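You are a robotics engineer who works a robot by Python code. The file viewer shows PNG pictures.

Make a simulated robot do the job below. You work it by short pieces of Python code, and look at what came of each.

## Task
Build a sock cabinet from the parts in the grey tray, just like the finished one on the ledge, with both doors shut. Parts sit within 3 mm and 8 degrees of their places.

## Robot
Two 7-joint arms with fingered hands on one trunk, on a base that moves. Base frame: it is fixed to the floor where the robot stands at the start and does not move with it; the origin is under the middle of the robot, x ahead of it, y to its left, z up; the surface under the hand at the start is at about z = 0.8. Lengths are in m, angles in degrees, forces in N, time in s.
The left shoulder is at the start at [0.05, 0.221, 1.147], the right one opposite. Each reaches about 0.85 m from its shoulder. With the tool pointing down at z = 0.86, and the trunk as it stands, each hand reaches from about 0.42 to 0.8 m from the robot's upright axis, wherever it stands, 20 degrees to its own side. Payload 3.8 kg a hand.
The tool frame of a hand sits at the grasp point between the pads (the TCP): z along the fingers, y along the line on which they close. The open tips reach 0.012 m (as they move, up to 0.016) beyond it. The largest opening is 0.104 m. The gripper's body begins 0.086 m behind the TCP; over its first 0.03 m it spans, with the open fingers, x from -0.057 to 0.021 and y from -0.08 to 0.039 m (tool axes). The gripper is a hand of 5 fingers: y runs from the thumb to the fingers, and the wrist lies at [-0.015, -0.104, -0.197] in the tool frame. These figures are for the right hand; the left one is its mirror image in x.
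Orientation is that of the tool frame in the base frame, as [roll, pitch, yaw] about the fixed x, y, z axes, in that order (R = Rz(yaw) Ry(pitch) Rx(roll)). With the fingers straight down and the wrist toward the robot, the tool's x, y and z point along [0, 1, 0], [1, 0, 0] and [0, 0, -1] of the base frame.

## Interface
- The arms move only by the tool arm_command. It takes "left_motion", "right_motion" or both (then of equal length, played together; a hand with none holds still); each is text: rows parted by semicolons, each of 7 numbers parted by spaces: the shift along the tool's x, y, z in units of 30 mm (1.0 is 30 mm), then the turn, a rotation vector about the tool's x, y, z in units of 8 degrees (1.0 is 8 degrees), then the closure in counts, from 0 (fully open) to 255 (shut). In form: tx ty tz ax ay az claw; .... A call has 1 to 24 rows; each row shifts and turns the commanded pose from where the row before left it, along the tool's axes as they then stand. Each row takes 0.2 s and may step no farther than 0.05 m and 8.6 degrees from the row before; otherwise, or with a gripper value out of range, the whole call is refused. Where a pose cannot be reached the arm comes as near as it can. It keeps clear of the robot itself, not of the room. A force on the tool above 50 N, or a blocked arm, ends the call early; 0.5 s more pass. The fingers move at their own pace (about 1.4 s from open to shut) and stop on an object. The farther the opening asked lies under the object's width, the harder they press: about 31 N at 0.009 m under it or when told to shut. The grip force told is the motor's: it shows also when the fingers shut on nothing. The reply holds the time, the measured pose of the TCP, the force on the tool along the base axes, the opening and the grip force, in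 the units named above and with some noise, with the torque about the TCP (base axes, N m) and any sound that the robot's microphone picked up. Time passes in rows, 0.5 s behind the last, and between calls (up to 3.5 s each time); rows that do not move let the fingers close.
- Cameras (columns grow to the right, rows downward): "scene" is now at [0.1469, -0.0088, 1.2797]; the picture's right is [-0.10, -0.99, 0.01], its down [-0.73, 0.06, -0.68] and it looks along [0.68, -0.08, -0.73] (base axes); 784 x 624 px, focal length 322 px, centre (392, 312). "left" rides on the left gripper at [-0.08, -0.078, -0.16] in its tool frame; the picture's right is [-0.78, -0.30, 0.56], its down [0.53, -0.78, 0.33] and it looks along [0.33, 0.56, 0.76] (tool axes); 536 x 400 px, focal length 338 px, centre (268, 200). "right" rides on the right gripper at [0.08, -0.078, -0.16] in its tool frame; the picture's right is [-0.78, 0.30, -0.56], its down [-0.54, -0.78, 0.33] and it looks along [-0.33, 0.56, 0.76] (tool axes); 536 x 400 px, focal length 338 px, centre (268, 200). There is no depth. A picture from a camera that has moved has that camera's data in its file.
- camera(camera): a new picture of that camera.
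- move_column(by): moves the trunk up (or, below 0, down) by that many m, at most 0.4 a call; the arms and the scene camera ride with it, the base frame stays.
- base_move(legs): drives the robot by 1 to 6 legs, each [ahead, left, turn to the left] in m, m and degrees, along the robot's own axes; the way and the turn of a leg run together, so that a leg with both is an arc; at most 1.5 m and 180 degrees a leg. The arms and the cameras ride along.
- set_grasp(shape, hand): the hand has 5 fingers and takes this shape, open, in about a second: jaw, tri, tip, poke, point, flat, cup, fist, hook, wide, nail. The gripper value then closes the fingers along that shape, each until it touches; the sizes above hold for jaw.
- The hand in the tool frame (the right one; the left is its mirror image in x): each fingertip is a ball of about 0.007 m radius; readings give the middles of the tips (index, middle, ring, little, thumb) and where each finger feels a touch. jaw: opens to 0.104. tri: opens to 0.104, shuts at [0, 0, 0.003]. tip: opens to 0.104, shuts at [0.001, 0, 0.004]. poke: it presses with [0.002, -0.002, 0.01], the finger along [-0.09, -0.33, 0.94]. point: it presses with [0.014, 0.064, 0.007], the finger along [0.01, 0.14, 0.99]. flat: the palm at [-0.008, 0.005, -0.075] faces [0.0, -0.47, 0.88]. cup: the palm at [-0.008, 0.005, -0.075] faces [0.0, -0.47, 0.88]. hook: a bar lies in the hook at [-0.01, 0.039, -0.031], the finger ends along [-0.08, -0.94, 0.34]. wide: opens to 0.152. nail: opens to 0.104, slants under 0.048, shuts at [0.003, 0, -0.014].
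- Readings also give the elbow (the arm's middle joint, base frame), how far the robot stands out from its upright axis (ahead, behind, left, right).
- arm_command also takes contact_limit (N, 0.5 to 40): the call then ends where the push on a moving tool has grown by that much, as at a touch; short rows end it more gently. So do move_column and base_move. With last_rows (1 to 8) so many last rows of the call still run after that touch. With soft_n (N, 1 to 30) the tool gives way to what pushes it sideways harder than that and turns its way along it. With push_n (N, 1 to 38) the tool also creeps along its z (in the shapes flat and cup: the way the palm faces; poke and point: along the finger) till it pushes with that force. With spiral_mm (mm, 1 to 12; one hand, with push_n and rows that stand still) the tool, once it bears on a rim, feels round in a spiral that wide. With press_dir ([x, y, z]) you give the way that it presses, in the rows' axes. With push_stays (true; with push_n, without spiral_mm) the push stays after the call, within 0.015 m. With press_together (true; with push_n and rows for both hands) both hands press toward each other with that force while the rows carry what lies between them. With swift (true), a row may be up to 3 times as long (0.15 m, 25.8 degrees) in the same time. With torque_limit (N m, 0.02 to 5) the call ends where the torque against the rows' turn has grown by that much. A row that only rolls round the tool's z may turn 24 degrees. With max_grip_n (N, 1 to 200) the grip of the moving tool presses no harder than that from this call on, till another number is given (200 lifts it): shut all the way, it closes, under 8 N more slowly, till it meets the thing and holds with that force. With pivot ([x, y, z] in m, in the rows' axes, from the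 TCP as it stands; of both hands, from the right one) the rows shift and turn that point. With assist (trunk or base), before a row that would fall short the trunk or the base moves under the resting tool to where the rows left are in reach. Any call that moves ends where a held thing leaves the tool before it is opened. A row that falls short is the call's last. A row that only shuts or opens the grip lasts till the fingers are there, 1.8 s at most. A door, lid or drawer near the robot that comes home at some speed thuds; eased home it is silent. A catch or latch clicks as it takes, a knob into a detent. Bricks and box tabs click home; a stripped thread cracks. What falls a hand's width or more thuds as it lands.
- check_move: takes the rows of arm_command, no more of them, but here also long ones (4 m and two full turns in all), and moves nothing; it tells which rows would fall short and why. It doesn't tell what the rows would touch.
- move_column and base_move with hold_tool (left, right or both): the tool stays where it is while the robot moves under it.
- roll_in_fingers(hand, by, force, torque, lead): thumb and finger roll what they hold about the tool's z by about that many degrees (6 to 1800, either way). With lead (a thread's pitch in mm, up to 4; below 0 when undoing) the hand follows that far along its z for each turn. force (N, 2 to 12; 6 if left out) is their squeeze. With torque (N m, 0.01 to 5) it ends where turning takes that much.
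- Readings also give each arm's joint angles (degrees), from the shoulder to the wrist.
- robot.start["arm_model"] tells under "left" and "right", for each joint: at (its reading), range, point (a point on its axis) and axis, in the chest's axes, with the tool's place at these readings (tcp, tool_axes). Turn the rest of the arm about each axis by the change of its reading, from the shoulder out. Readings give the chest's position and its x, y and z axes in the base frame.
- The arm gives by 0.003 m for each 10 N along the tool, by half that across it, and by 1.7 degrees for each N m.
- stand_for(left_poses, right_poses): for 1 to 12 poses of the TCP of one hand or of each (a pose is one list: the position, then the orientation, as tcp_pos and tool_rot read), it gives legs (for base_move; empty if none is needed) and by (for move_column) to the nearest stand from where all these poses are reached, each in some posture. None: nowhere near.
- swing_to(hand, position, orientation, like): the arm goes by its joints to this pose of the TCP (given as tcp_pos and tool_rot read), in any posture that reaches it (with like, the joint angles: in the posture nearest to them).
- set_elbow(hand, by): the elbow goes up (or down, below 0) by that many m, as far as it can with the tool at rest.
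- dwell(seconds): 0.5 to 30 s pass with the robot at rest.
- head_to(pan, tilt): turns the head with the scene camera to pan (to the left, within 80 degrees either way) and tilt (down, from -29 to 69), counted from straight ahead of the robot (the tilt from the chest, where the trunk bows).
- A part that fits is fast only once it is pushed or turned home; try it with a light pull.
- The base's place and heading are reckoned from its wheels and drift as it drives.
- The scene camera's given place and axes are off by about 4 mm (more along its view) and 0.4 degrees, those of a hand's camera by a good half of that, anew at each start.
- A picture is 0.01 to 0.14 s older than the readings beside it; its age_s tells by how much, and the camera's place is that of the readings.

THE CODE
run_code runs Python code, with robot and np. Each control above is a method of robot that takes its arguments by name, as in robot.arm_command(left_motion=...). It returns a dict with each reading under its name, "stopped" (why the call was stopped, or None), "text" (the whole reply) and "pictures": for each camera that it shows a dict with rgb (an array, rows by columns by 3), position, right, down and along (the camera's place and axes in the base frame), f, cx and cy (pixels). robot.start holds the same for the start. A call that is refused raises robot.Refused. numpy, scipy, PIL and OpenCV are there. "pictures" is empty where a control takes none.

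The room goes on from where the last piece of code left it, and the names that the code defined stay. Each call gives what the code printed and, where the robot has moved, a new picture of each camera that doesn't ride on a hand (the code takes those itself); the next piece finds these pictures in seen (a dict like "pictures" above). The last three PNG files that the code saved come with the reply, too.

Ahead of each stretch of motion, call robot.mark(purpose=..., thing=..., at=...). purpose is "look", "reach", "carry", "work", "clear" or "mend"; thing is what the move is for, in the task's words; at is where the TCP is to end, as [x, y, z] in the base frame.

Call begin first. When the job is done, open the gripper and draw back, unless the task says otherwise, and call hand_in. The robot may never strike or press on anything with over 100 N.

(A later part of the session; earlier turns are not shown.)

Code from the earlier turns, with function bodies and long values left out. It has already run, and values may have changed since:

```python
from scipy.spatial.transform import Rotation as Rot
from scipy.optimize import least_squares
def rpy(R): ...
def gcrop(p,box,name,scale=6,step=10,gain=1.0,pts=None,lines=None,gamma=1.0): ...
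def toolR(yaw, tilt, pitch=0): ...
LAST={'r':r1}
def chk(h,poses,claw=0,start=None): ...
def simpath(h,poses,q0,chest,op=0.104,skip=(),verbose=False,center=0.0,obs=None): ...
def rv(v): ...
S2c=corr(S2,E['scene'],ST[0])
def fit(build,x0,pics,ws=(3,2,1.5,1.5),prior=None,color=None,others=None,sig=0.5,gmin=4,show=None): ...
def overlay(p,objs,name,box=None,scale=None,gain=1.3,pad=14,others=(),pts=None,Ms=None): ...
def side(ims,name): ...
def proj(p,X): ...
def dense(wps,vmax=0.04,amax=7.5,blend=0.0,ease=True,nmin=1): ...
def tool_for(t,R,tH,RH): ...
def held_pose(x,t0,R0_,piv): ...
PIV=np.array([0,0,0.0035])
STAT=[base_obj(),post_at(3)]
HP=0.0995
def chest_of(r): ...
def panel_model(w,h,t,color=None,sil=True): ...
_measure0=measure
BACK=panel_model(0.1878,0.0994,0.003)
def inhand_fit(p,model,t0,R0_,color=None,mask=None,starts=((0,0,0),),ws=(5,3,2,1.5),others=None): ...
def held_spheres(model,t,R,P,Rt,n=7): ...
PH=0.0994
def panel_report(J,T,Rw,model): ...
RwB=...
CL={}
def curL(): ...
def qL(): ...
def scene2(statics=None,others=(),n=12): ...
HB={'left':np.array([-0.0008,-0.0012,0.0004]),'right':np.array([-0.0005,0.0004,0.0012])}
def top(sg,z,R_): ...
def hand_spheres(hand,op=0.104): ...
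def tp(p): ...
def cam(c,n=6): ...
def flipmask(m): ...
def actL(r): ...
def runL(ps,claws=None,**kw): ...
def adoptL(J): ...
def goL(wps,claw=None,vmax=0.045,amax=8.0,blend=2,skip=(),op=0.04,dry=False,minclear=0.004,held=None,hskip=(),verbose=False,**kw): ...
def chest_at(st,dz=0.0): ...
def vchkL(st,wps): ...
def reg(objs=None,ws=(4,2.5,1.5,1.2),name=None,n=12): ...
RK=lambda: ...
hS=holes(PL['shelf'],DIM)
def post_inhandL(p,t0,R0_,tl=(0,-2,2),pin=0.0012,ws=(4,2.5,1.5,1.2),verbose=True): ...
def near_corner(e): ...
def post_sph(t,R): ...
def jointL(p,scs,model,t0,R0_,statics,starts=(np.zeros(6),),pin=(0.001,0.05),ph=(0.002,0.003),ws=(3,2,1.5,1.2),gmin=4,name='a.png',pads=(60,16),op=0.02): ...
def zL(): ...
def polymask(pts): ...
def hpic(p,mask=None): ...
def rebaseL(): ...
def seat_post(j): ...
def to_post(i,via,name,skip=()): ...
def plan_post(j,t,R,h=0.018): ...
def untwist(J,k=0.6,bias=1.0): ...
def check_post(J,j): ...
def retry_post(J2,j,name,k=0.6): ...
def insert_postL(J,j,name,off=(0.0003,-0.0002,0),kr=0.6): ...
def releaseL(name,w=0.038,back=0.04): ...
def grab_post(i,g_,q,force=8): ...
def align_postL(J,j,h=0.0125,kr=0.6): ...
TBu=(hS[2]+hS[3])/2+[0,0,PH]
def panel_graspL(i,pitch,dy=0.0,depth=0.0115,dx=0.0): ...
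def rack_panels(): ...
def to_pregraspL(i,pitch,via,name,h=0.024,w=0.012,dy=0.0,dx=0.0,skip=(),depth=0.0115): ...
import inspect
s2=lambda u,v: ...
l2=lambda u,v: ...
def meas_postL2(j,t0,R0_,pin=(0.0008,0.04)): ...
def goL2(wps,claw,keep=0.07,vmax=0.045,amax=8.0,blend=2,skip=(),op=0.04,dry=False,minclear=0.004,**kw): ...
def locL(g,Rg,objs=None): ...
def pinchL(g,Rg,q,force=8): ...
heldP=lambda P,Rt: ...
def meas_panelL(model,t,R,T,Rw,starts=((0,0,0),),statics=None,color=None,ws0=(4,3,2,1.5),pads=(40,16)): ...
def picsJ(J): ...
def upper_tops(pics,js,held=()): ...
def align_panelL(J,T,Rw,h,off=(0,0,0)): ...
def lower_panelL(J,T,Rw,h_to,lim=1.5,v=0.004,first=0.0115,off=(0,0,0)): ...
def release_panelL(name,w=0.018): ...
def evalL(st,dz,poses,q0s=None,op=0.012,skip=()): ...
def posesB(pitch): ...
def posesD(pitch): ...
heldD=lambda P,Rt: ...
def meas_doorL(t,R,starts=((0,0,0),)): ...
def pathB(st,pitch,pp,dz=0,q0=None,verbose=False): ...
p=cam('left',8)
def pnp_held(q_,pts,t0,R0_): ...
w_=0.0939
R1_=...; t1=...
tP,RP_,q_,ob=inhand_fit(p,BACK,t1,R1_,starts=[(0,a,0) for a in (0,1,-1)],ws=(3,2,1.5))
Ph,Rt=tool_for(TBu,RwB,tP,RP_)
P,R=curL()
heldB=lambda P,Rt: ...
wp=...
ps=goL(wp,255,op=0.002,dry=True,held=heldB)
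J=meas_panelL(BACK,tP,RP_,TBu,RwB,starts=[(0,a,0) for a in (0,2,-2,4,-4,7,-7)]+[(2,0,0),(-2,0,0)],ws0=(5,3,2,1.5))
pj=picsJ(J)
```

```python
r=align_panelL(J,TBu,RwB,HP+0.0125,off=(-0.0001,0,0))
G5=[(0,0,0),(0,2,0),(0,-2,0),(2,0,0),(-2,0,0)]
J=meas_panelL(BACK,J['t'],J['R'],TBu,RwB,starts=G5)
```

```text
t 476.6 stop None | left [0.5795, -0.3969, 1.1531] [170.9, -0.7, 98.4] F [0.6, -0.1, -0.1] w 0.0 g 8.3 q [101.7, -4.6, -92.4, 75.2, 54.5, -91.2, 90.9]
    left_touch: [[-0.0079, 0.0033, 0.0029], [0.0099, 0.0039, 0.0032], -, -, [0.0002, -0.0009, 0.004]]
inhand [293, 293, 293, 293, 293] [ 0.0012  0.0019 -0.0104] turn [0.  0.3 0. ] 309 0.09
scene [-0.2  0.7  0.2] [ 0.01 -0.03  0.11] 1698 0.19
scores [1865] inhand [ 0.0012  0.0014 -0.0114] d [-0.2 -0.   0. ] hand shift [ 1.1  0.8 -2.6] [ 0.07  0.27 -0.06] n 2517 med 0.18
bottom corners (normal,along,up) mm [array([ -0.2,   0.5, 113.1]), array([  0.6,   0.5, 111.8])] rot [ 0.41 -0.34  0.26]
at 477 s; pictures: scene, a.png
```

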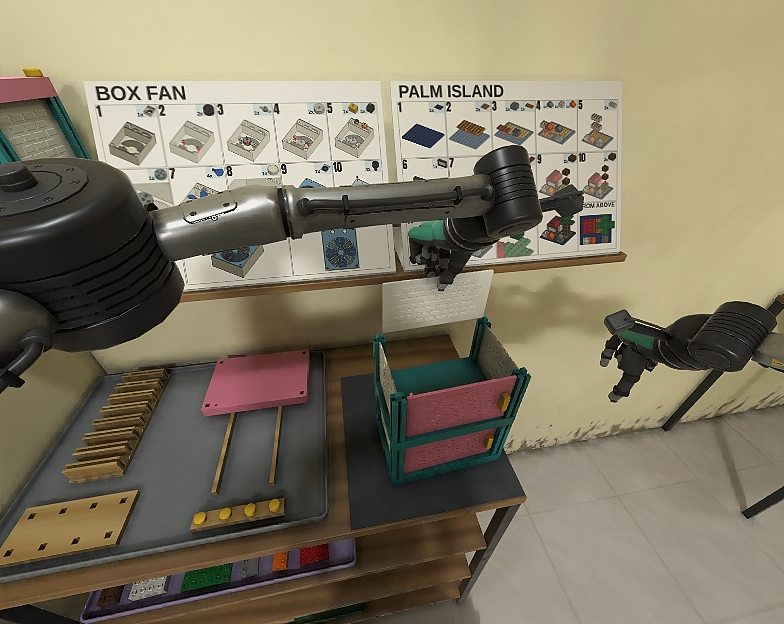

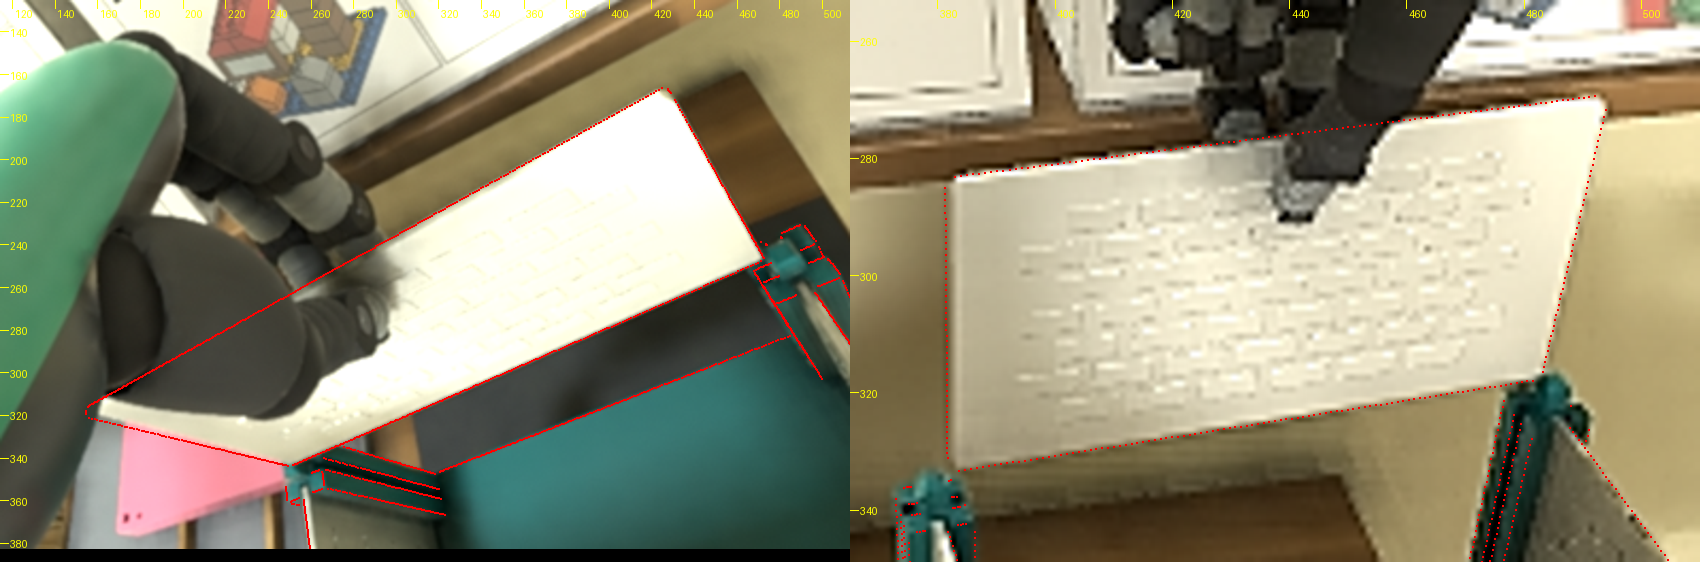

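```python
s=J['pics'][1][0];img=np.asarray(s['rgb']).astype(float).mean(2)
from scipy.ndimage import map_coordinates
def edge_off(s,img,X0,X1,d,rng=0.005):
    out=[]
    for t in np.linspace(0.15,0.9,14):
        X=X0+(X1-X0)*t;o=np.linspace(-rng,rng,81);uv=proj(s,X+o[:,None]*d);v=map_coordinates(img,[uv[:,1]-0.5,uv[:,0]-0.5],order=3);g_=np.abs(np.gradient(v));k=g_.argmax();w=np.clip(g_-0.5*g_[k],0,None)*(np.abs(np.arange(81)-k)<15);out.append((o*w).sum()/w.sum())
    return np.round(np.array(out)*1000,1)
ey=J['Rw'][:,1]
for sg in(1,-1):
    X0=J['T']+J['Rw']@[-0.0015,sg*w_,0];X1=J['T']+J['Rw']@[-0.0015,sg*w_,-PH];print(sg,edge_off(s,img,X0,X1,ey))
pts=[hS[j]+[0,0,HP+0.0095]+RwB@[a*0.0042,b*0.0042,0] for j in(2,3) for a in(-1,1) for b in(-1,1)]+[J['T']+J['Rw']@[-0.0015,sg*w_,-PH] for sg in(1,-1)]
side([gcrop(s,(368,320,398,350),None,scale=26,gain=1.2,pts=np.array(pts)),gcrop(s,(470,305,500,335),None,scale=26,gain=1.2,pts=np.array(pts))],'a.png')
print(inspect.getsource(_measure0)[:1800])
```

```text
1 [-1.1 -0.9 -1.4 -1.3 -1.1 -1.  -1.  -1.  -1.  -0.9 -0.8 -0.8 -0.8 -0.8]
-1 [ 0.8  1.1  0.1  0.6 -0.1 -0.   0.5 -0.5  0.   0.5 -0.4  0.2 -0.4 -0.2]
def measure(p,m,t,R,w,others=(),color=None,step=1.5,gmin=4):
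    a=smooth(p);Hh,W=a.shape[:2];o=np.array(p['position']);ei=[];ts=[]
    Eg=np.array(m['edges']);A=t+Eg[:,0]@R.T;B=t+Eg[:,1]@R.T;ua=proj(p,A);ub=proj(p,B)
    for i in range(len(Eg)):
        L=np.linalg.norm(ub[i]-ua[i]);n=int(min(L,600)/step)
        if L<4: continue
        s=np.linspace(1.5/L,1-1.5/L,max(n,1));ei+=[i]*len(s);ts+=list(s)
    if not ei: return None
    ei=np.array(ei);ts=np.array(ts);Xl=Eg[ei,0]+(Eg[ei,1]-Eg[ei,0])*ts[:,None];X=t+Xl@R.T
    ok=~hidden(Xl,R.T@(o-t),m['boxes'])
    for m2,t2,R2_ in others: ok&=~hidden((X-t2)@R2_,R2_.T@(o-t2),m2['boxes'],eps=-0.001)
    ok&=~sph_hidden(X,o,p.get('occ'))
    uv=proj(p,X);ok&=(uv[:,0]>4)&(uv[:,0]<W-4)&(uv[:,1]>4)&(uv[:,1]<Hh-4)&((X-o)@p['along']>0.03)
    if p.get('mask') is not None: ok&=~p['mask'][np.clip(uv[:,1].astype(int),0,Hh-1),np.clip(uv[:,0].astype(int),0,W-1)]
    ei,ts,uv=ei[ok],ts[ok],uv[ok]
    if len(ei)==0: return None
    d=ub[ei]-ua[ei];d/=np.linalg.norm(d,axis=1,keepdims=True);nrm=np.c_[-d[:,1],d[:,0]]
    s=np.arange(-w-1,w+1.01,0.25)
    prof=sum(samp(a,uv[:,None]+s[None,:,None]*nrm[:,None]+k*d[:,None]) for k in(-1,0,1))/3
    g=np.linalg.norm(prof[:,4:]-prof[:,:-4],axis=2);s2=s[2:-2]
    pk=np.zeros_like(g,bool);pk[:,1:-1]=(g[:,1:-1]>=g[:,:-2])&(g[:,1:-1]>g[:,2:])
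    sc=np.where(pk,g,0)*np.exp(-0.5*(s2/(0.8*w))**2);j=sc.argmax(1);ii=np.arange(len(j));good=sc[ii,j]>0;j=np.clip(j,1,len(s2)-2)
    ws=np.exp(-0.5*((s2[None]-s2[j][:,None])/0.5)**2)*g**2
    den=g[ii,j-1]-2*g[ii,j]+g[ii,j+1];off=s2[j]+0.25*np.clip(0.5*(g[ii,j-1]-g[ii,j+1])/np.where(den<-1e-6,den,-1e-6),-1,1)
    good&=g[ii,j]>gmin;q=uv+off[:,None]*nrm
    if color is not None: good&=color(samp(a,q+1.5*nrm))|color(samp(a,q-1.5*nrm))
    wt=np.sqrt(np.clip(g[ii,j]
at 477 s; pictures: a.png
```

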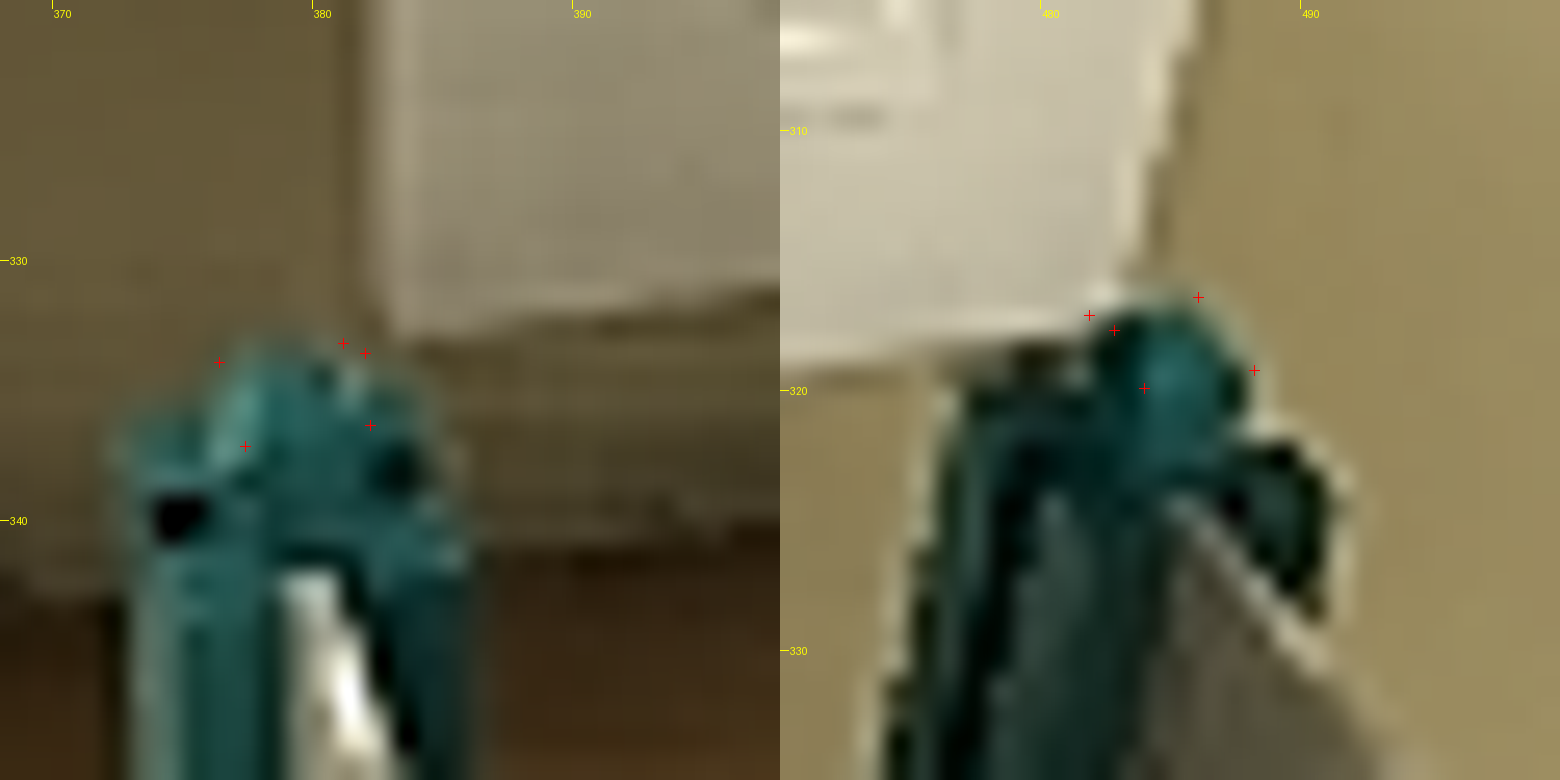

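```python
h=lower_panelL(J,TBu,RwB,HP-0.014,off=(0,0.0004,0))
J=meas_panelL(BACK,J['t'],J['R'],TBu,RwB,starts=G5)
```

```text
t 478.7 stop None | left [0.5785, -0.3957, 1.1253] [171.5, -0.5, 97.9] F [-0.3, -0.6, 1.3] w 0.0015 g 8.2 q [99.0, -4.0, -93.7, 76.2, 52.7, -89.6, 92.1]
    left_touch: [[-0.0087, 0.0024, 0.0033], [0.0085, 0.0043, 0.0021], -, -, [0.0004, -0.0015, 0.0027]]
height above home mm 84.4
inhand [110, 69, 66, 61, 46] [ 0.0012  0.0012 -0.0113] turn [ 0.4  4.9 -4.5] 147 0.1
scene [-0.   0.4  0.2] [ 0.03 -0.02  0.12] 1549 0.18
scores [1281] inhand [ 0.0012  0.0011 -0.0118] d [0.6 0.1 0.1] hand shift [ 2.9  0.8 -2.8] [-0.1   0.35 -0.2 ] n 1890 med 0.2
bottom corners (normal,along,up) mm [array([-1.8,  1. , 85.1]), array([-17.9,   1.7,  85.3])] rot [ 0.19  5.96 -4.93]
at 479 s; pictures: scene, a.png
```

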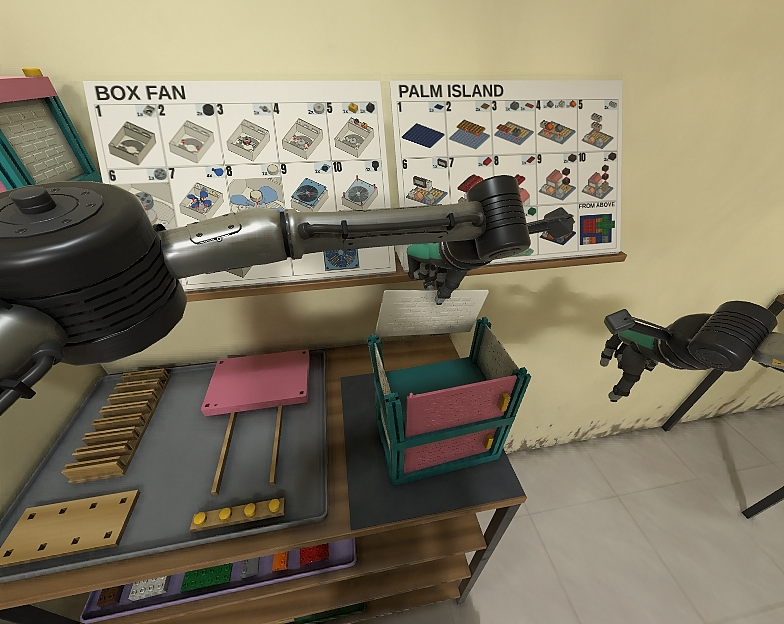

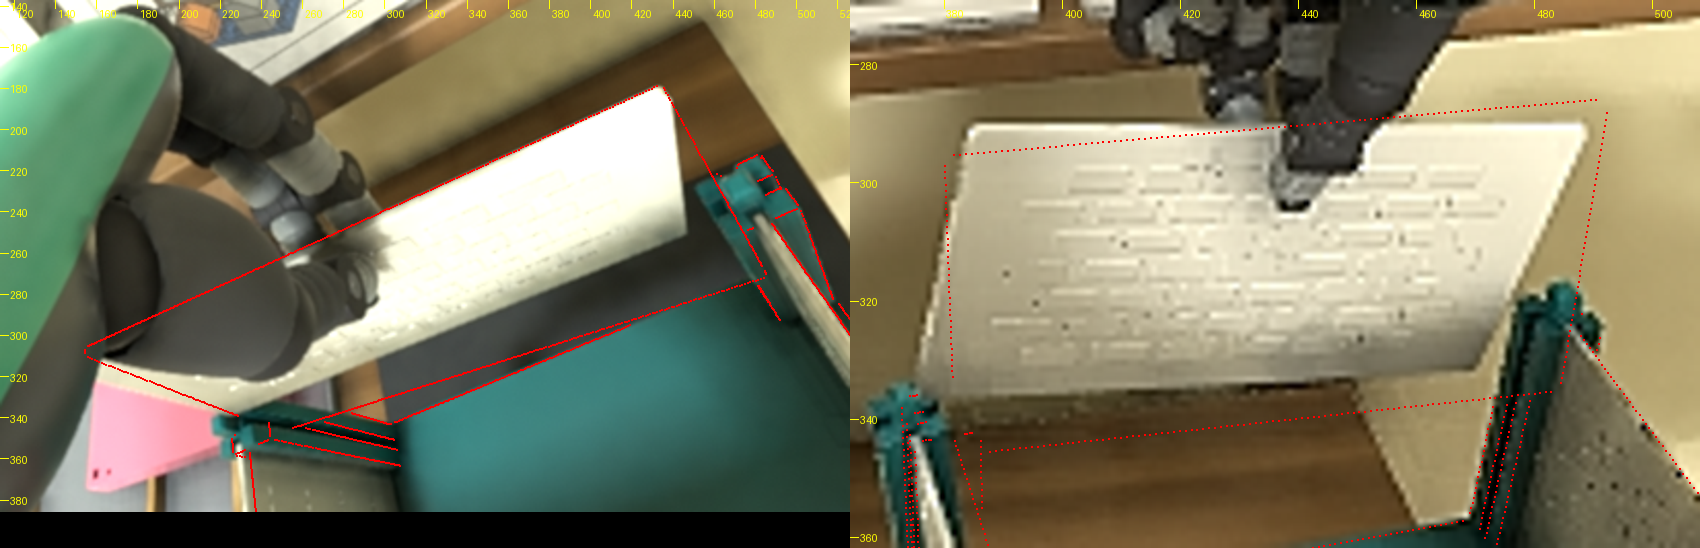

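```python
p,scs=J['pics'];s=scs[0];q_=hpic(p)
t1,R1_=pnp_held(q_,[([0.0015,-w_,0],(435,178.5)),([-0.0015,-w_,-PH],(447,250.5)),([-0.0015,w_,0],(160,312))],np.array([0.001,0.0015,-0.011]),RP_@rv(np.radians([8,0,0])))
print(t1,np.degrees(Rot.from_matrix(RP_.T@R1_).as_rotvec()))
t1,R1_,q_,ob=inhand_fit(p,BACK,t1,R1_,starts=G5,ws=(4,3,2,1.5))
J=jointL(p,[s],BACK,t1,R1_,[o for i,o in enumerate(STAT) if i not in(11,15)],pin=(0.001,0.05),ph=(0.002,0.004),gmin=6,pads=(40,25));panel_report(J,TBu,RwB,BACK)
side([gcrop(s,(355,320,415,450),None,scale=7,gain=1.5),gcrop(q_,(190,300,330,400),None,scale=7,gain=1.2)],'b.png')
print([ (i,np.round(t,3)) for i,(m,t,R_) in enumerate(STAT)][10:])
```

```text
res [ 0.   0.   0.1 -0.1 -0.2  0. ]
[-0.0021  0.0074  0.0064] [ 9.9703 -4.543   2.6651]
inhand [253, 253, 252, 252, 140] [-0.0029  0.0086  0.0056] turn [ 0.3  0.4 -0.7] 263 0.09
scores [1439] inhand [-0.0029  0.0086  0.0055] d [-0.  0. -0.] hand shift [ 1.8  1.1 -2. ] [-0.33  0.08 -0.05] n 2020 med 0.17
bottom corners (normal,along,up) mm [array([10.8, 12.9, 86.5]), array([16.1, 15.6, 55.2])] rot [ 9.63 -2.5   1.39]
[(10, array([ 0.582, -0.498,  1.05 ])), (11, array([ 0.569, -0.301,  1.05 ])), (12, array([ 0.455, -0.507,  1.05 ])), (13, array([ 0.441, -0.31 ,  1.05 ])), (14, array([ 0.519, -0.502,  1.05 ])), (15, array([ 0.505, -0.305,  1.05 ])), (16, array([ 0.446, -0.409,  1.049]))]
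at 479 s; pictures: a.png, b.png
```

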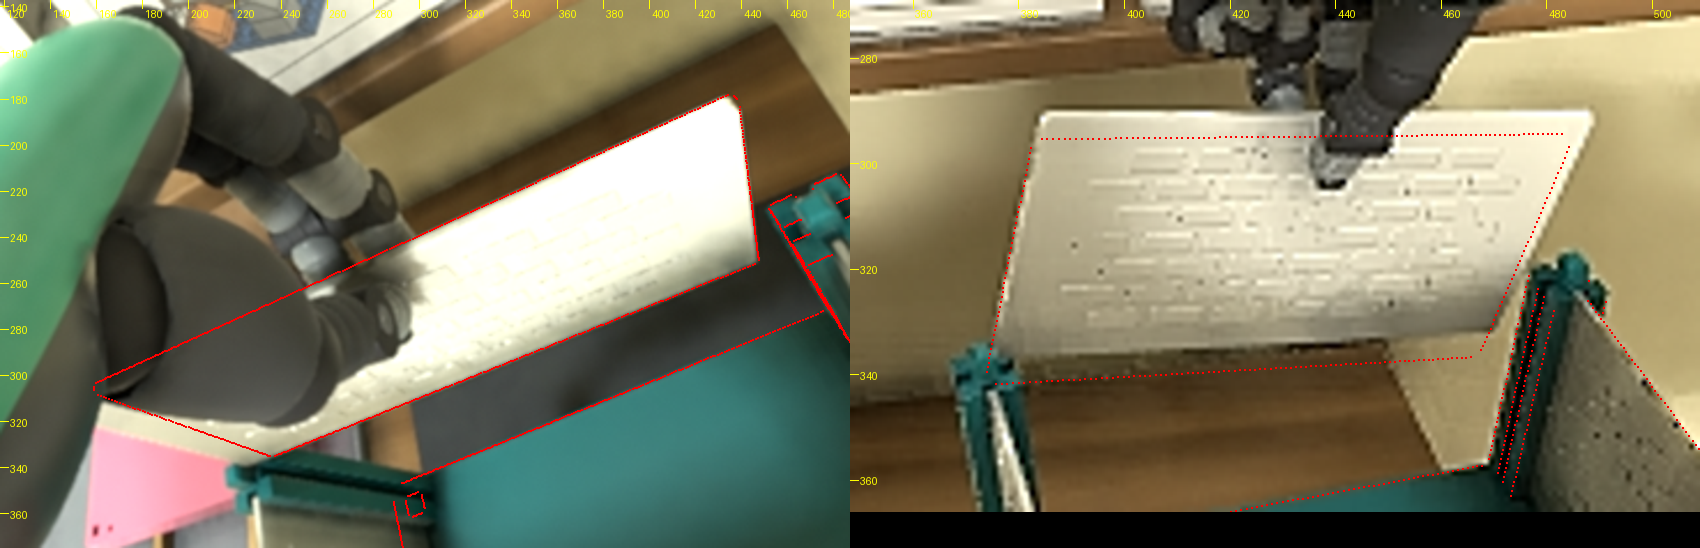

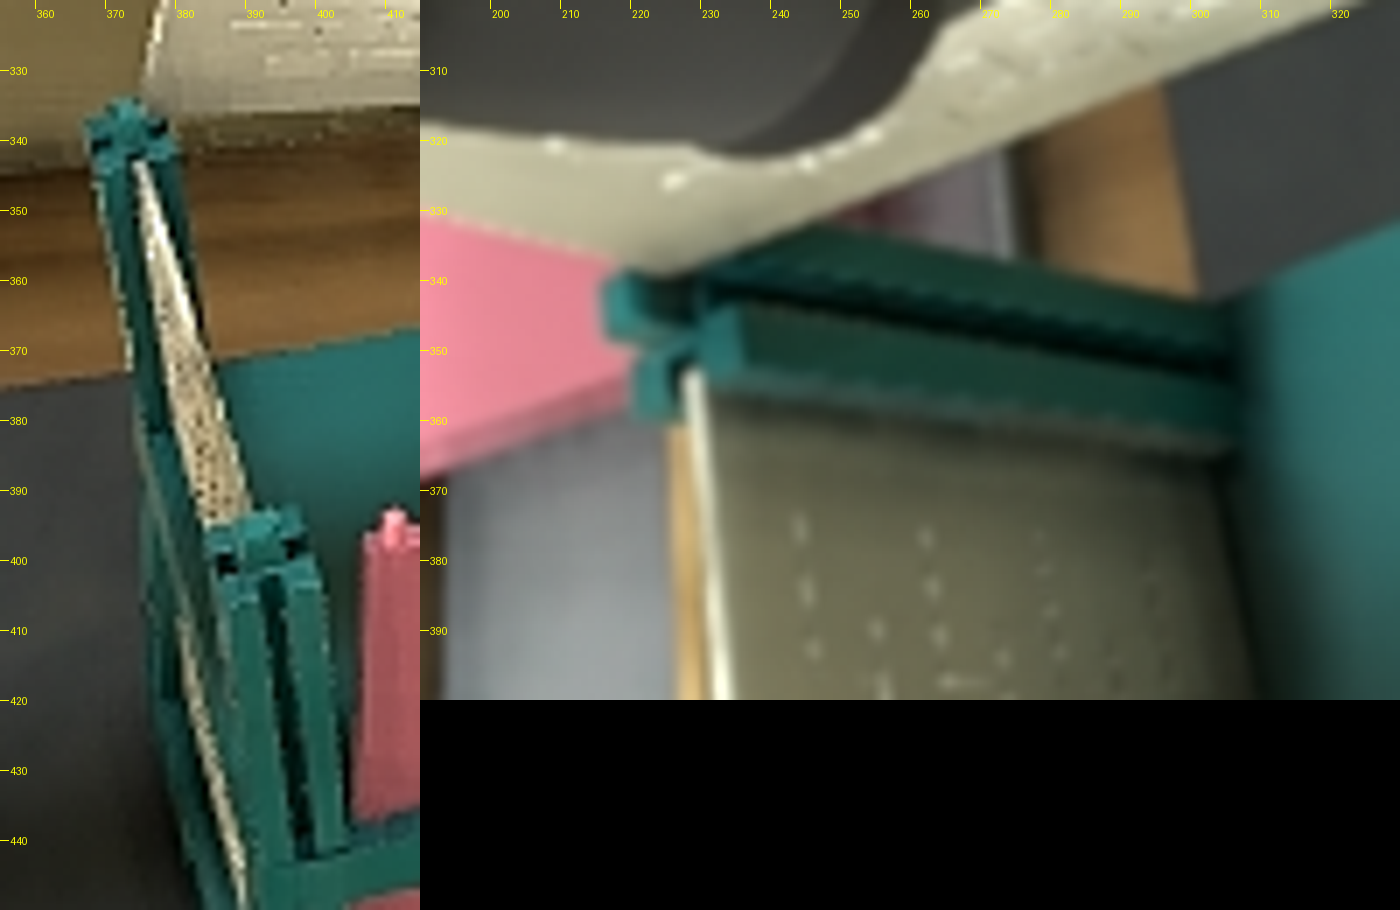

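```python
rebaseL();P,R=curL()
robot.mark(purpose="mend",thing="upper back panel",at=[float(v) for v in P+[0,0,0.03]])
r=runL(dense([curL(),(P+[0,-0.002,0.012],R,0.004),(P+[0,-0.002,0.03],R,0.009)],blend=1),255)
p=cam('left',8);q_=hpic(p);s=scene2(others=[])
side([gcrop(q_,(130,130,536,400),None,scale=2.6,gain=1.0),gcrop(s,(355,260,535,450),None,scale=4,gain=1.3)],'a.png')
```

```text
t 480.7 stop None | left [0.5787, -0.3976, 1.1549] [171.5, -0.4, 97.9] F [1.6, -0.3, -0.3] w 0.0011 g 7.7 q [101.1, -4.3, -91.1, 75.3, 54.0, -91.4, 89.9]
    left_touch: [[-0.008, 0.0034, 0.0029], [0.0093, 0.0038, 0.0024], -, -, [0.0, -0.0012, 0.003]]
scene [-0.2  0.7  0.3] [ 0.01 -0.03  0.11] 1687 0.18
at 481 s; pictures: scene, a.png
```

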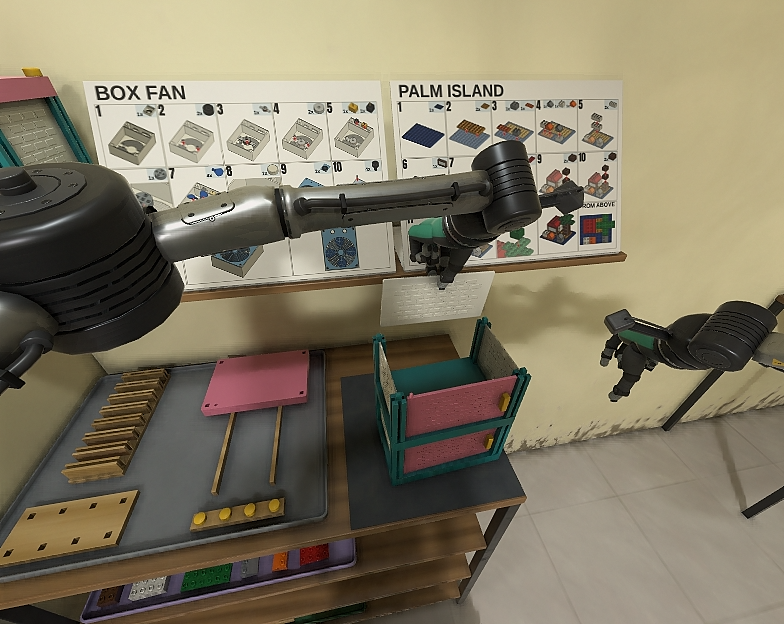

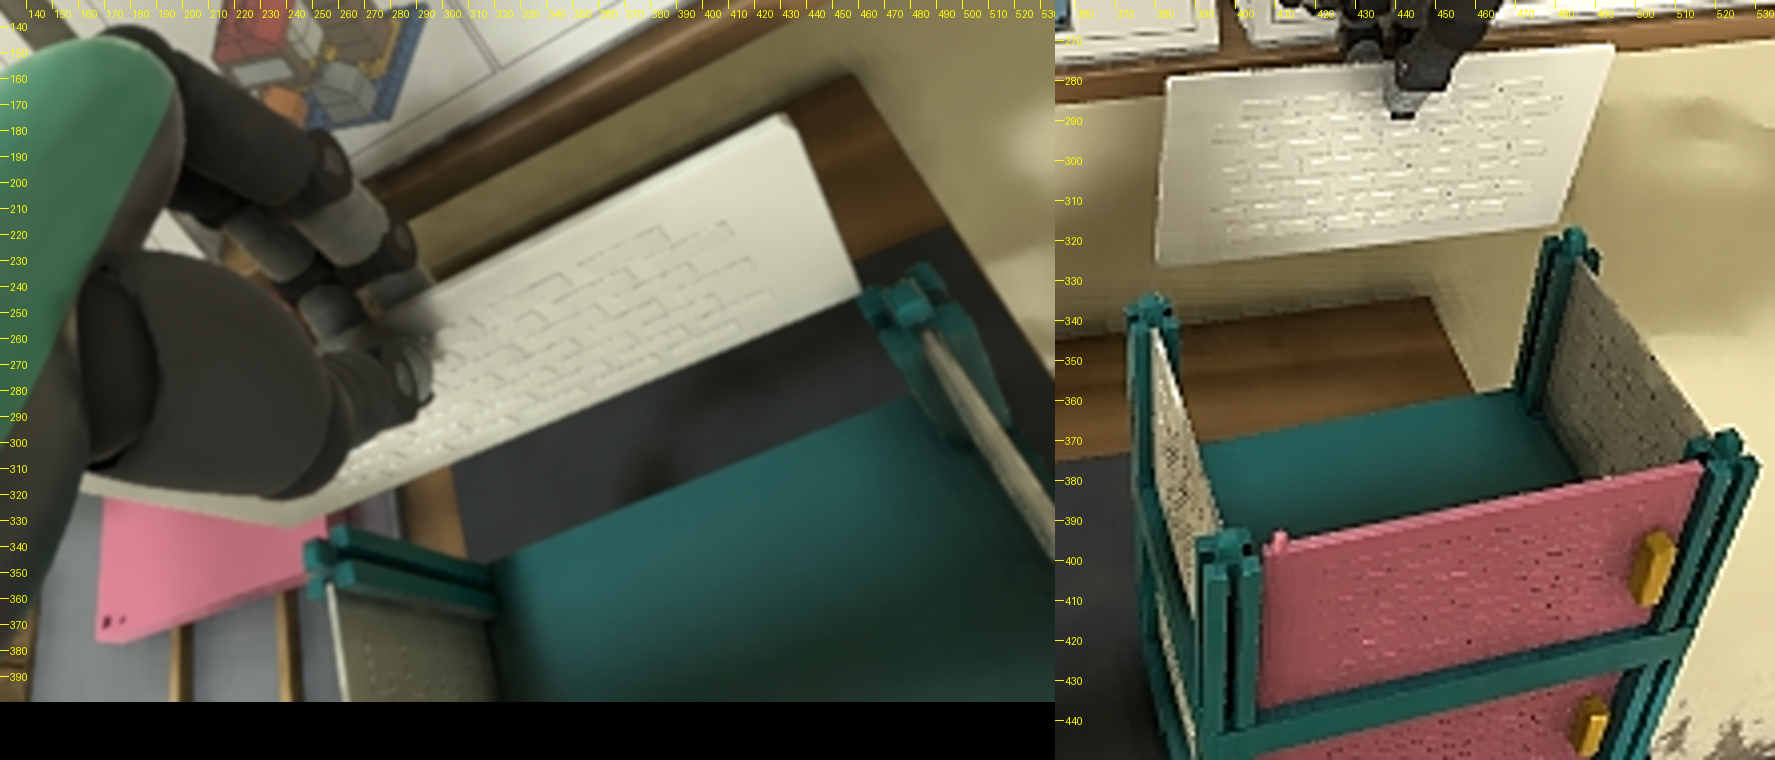

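```python
t1,R1_=pnp_held(q_,[([0.0015,-w_,0],(431,173)),([-0.0015,-w_,-PH],(461,242)),([-0.0015,w_,-PH],(240,333))],np.array([0.001,0.001,-0.0095]),RP_@rv(np.radians([4,-2,0])))
print(t1)
def jointS(p,s,t0,R0_,dims=(0.187,0.0994),pd=0.002,pin=(0.002,0.05),ph=(0.002,0.004),ws=(4,3,2,1.5,1.2)):
    q=hpic(p);Pc,Rc=q['tool'];Pm=(Pc+np.array(p['read']['left_tcp_pos']))/2+HB['left'];pics=[q,dict(s,scene=True)]
    def b(x,pp):
        m=panel_model(dims[0]+x[12],dims[1]+x[13],0.003);t,R=held_pose(x,t0,R0_,PIV);Pt,Rt=Pm+x[6:9],rv(x[9:12])@Rc
        if pp.get('scene'): return [(m,Pt+Rt@t,Rt@R)]+list(STAT)
        Z=Rc@Rt.T;return [(m,Pc+Rc@t,Rc@R)]+[(mm,Pc+Z@(tt-Pt),Z@RR) for mm,tt,RR in STAT]
    x,info=fit(b,np.zeros(14),pics,ws=ws,prior=(pin[0],)*3+(pin[1],)*3+(ph[0],)*3+(ph[1],)*3+(pd,pd),gmin=6)
    t,R=held_pose(x,t0,R0_,PIV);Pt,Rt=Pm+x[6:9],rv(x[9:12])@Rc
    print('dims',(np.array(dims)+x[12:]).round(4),'inhand',t,'hand shift',(x[6:9]*1000).round(1),np.degrees(x[9:12]).round(2),info['n'],info['med'],'sd',(info['sd'][[0,1,2,6,7,8,12,13]]*1000).round(2))
    ims=[overlay(pics[0],b(x,pics[0]),None,box=(140,140,536,400),scale=2.6,gain=1.0),overlay(pics[1],b(x,pics[1]),None,box=(365,260,505,380),scale=5.6,gain=1.2)];side(ims,'a.png')
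    return dict(t=t,R=R,tool=(Pt,Rt),T=Pt+Rt@t,Rw=Rt@R,x=x,info=info,pics=(p,[s]),model=b(x,pics[0])[0][0])
t2,R2_,_,_=inhand_fit(p,BACK,np.array([0.001,0.0015,-0.0095]),R1_,starts=G5,ws=(5,3,2,1.5))
J=jointS(p,s,t2,R2_);panel_report(J,TBu,RwB,J['model'])
tops=upper_tops(picsJ(J),(0,1,2,3),[(BACK,J['T'],J['Rw'])])
```

```text
res [ 0.  -0.  -0.1  0.   0.1 -0. ]
[ 0.0014 -0.0003 -0.0137]
inhand [265, 265, 265, 265, 141] [ 0.0004  0.0017 -0.0096] turn [0.1 1.3 0.1] 273 0.07
dims [0.1865 0.0978] inhand [-0.0002  0.0008 -0.0115] hand shift [ 1.4  0.3 -2.1] [-0.09  0.25 -0.14] 2524 0.18 sd [0.28 0.35 0.75 0.32 0.24 0.32 0.48 0.82]
bottom corners (normal,along,up) mm [array([  7.7,   2.3, 119.5]), array([  4.8,   2.5, 110.8])] rot [ 2.63 -4.4  -1.  ]
0 top offset (back,left) mm [-0.2  0.2] twist -1.3 207 0.32 [0.32 0.49]
1 top offset (back,left) mm [ 0.2 -0.2] twist 0.3 134 0.1 [0.49 0.54]
2 top offset (back,left) mm [-0.1 -0. ] twist 1.1 323 0.37 [0.33 0.24]
3 top offset (back,left) mm [-0.1  0.4] twist 1.8 288 0.35 [0.18 0.22]
at 481 s; pictures: a.png
```

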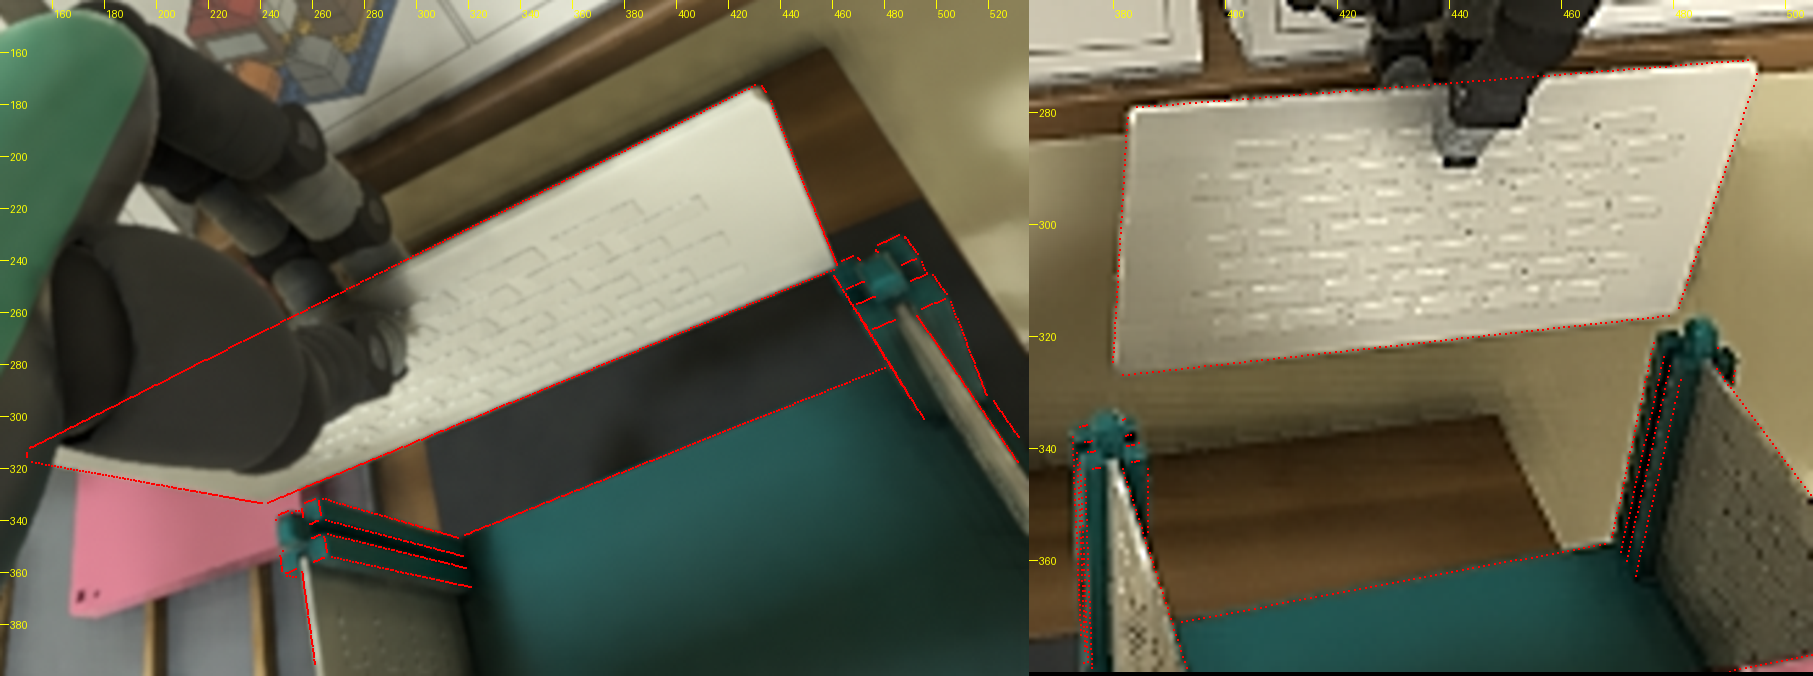

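```python
pj=picsJ(J)
def line_pts(pp,x,z,ys): return np.array([[x,y,z] for y in ys])
LEDGE=dict(boxes=[([0,0,0],[0.1,0.4,0.01])],edges=[(np.array([-0.1,-0.12,0.01]),np.array([-0.1,0.1,0.01])),(np.array([-0.1,-0.12,-0.01]),np.array([-0.1,0.1,-0.01]))])
a=gcrop(pj[0],(280,90,480,230),None,scale=5,gain=1.3,lines=[[[0.621,-0.55,z],[0.621,-0.35,z]] for z in(1.127,1.146)])
b=gcrop(pj[1],(480,235,640,285),None,scale=6,gain=1.3,lines=[[[0.621,-0.75,z],[0.621,-0.5,z]] for z in(1.127,1.146)]);side([a,b],'a.png')
print(hand_spheres('left',0.002)[:10].round(3))
```

```text
[[-0.009  0.008  0.004  0.008]
 [-0.009  0.02  -0.011  0.008]
 [-0.01   0.033 -0.025  0.009]
 [-0.01   0.031 -0.05   0.011]
 [-0.01   0.03  -0.075  0.012]
 [ 0.009  0.008  0.004  0.008]
 [ 0.009  0.02  -0.011  0.008]
 [ 0.01   0.033 -0.025  0.009]
 [ 0.01   0.031 -0.05   0.011]
 [ 0.01   0.03  -0.075  0.012]]
at 481 s; pictures: a.png
```

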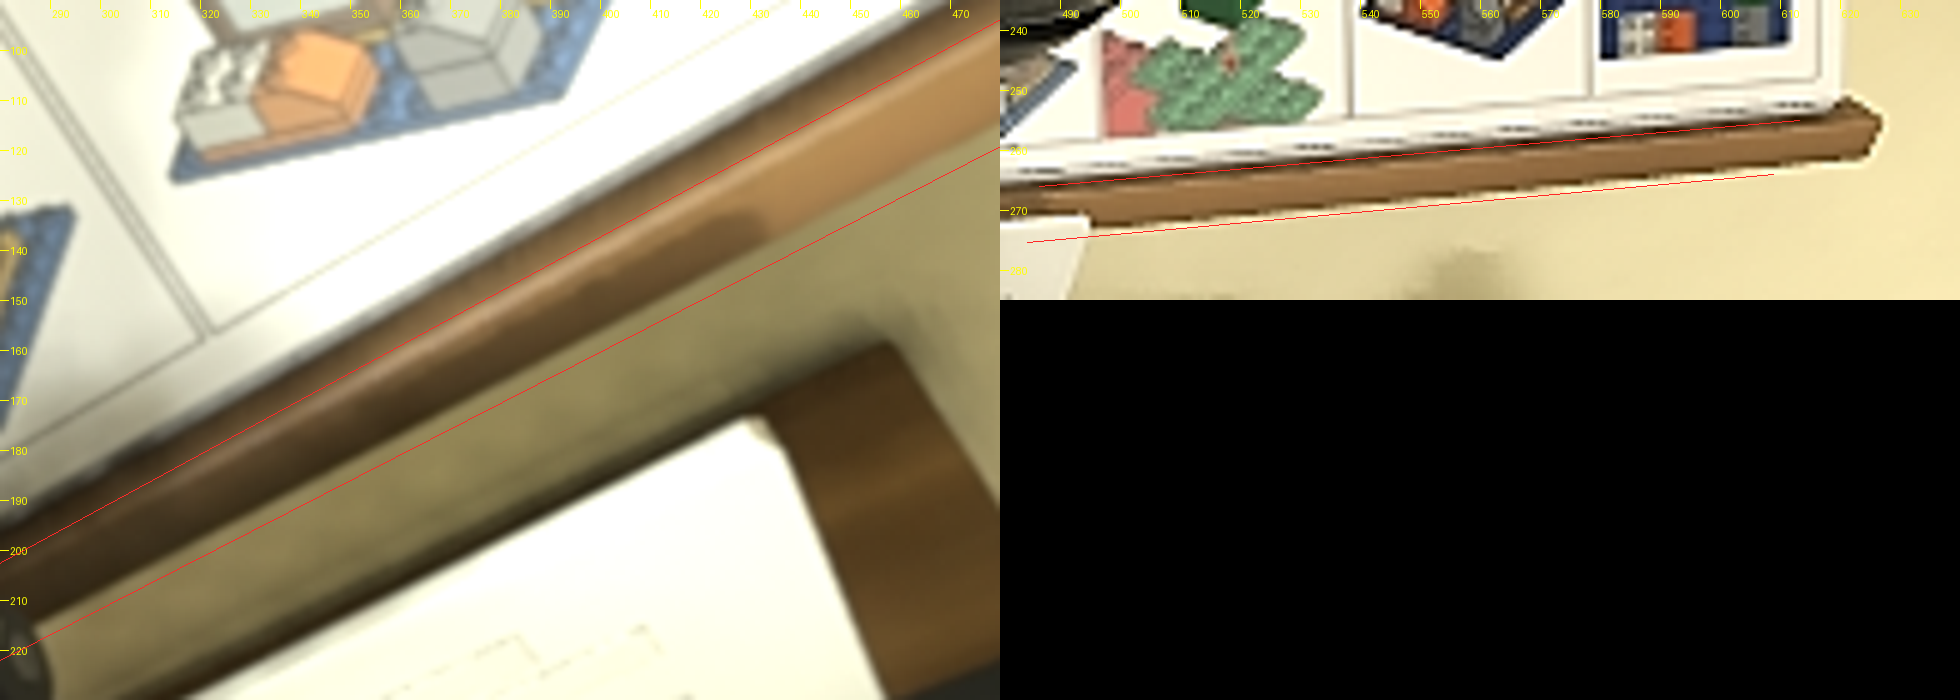

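```python
def ledge_rays(pp,ys,x=0.622,z=1.131,rng=0.006):
    img=np.asarray(pp['rgb']).astype(float);out=[];o_=np.array(pp['position'])
    for y in ys:
        X=np.array([x,y,z]);v=(X-o_)[[0,2]];v/=np.linalg.norm(v);d=np.array([-v[1],0,v[0]])
        o=np.linspace(-rng,rng,61);uv=proj(pp,X+o[:,None]*d)
        if uv.min()<3 or uv[:,0].max()>img.shape[1]-3: continue
        pr=np.stack([map_coordinates(img[...,c],[uv[:,1]-0.5,uv[:,0]-0.5],order=3) for c in range(3)],1);g_=np.linalg.norm(np.gradient(pr,axis=0),axis=1);k=g_.argmax();w=np.clip(g_-0.5*g_[k],0,None)*(np.abs(np.arange(61)-k)<12);out.append((o*w).sum()/w.sum())
    print(np.degrees(np.arctan2(-v[1],v[0])).round(1),np.round(np.array(out)*1000,1));return d[[0,2]],np.median(out)
A_=[ledge_rays(pj[0],np.linspace(-0.50,-0.41,10)),ledge_rays(pj[1],np.r_[np.linspace(-0.62,-0.55,5),np.linspace(-0.28,-0.22,5)]),ledge_rays(S2c,np.linspace(-0.5,-0.35,10))]
x_=np.linalg.lstsq(np.array([a[0] for a in A_]),np.array([a[1] for a in A_]),rcond=None);print(np.array([0.622,1.131])+x_[0],np.array([a[0]@x_[0]-a[1] for a in A_]))
```

```text
51.5 [-1.  -1.  -1.1 -1.1 -1.1 -1.1 -1.1 -1.1 -1.2 -1.2]
32.7 [-2.4 -1.7 -1.6 -1.9 -2.2 -3.1 -3.2 -2.6 -2.5 -2.8]
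17.8 [-4.7 -4.5 -4.3 -5.4 -5.3 -4.9 -4.6 -4.4 -4.5  0.8]
[0.6253 1.1254] [ 0.0002 -0.0004  0.0003]
at 481 s; pictures: none, as the robot has not moved
```

```python
BACK2=panel_model(0.1866,0.0986,0.003);TB2=TBu+[0,0,-0.0008]
def rep2(J):
    o=[(RwB.T@(J['T']+J['Rw']@[0,s_*0.0933,-0.0986]-(TB2+RwB@[0,s_*0.0933,-0.0986]))*1000).round(1) for s_ in(1,-1)]
    print('corners L,R (normal,along,up)',o,'rot',np.degrees(Rot.from_matrix(RwB.T@J['Rw']).as_rotvec()).round(2));return np.array(o)
def meas_back(t,R,starts=G5,ws=(4,3,2,1.5)):
    p=cam('left',8);t,R,q_,ob=inhand_fit(p,BACK2,t,R,starts=starts,ws=ws);s=scene2(others=ob,n=16)
    J=jointS(p,s,t,R,dims=(0.1866,0.0986),pd=0.0002,pin=(0.0012,0.05),ws=(3,2,1.5,1.2));J['c']=rep2(J)
    tt=[LAST['r']['left_fingertips'][j] for j in(0,1,4)];print('tips off plane',[round(float((np.array(x)-J['t'])@J['R'][:,0])*1000,1) for x in tt]);return J
J=jointS(p,s,J['t'],J['R'],dims=(0.1866,0.0986),pd=0.0002,pin=(0.0012,0.05),ws=(3,2,1.5,1.2));rep2(J)
adoptL(J);Ph,Rt=tool_for(TB2,RwB,J['t'],J['R']);print(rpy(Rt))
robot.mark(purpose="mend",thing="upper back panel",at=[float(v) for v in Ph])
r=runL(dense([curL(),(Ph+[0,0,HP+0.0125],Rt)],amax=2.0,blend=0,ease=False),255,contact_limit=2.0)
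J=meas_back(J['t'],J['R'])
```

```text
dims [0.1866 0.0986] inhand [-0.0001  0.0005 -0.0121] hand shift [ 1.4  0.3 -2.2] [-0.08  0.24 -0.14] 2526 0.18 sd [0.17 0.28 0.57 0.32 0.23 0.31 0.18 0.19]
corners L,R (normal,along,up) [array([  7.7,   2.3, 120.7]), array([  4.8,   2.5, 112.1])] rot [ 2.6  -4.64 -1.  ]
[176.6537   1.9904  98.4744]
t 481.8 stop None | left [0.5786, -0.3969, 1.1501] [176.5, 2.0, 99.1] F [0.5, 0.6, -1.5] w 0.0011 g 8.0 q [99.5, -3.3, -88.7, 73.5, 56.7, -90.6, 89.1]
    left_touch: [[-0.0085, 0.0033, 0.0034], [0.0095, 0.0041, 0.0033], -, -, [-0.0002, -0.0015, 0.0037]]
inhand [257, 257, 257, 257, 137] [ 0.0001  0.0002 -0.0121] turn [-0.1 -0.6 -0.1] 268 0.06
scene [-0.2  0.6  0.3] [ 0.01 -0.03  0.11] 1673 0.18
dims [0.1866 0.0986] inhand [-0.0001  0.0002 -0.0122] hand shift [ 1.6  1.4 -1.9] [-0.2   0.2  -0.09] 2411 0.17 sd [0.17 0.27 0.54 0.33 0.25 0.32 0.18 0.19]
corners L,R (normal,along,up) [array([  0.7,  -0.8, 111.9]), array([  1. ,  -0.8, 112.3])] rot [-0.11 -0.61  0.09]
tips off plane [8.3, 7.5, -6.3]
at 482 s; pictures: scene, a.png
```

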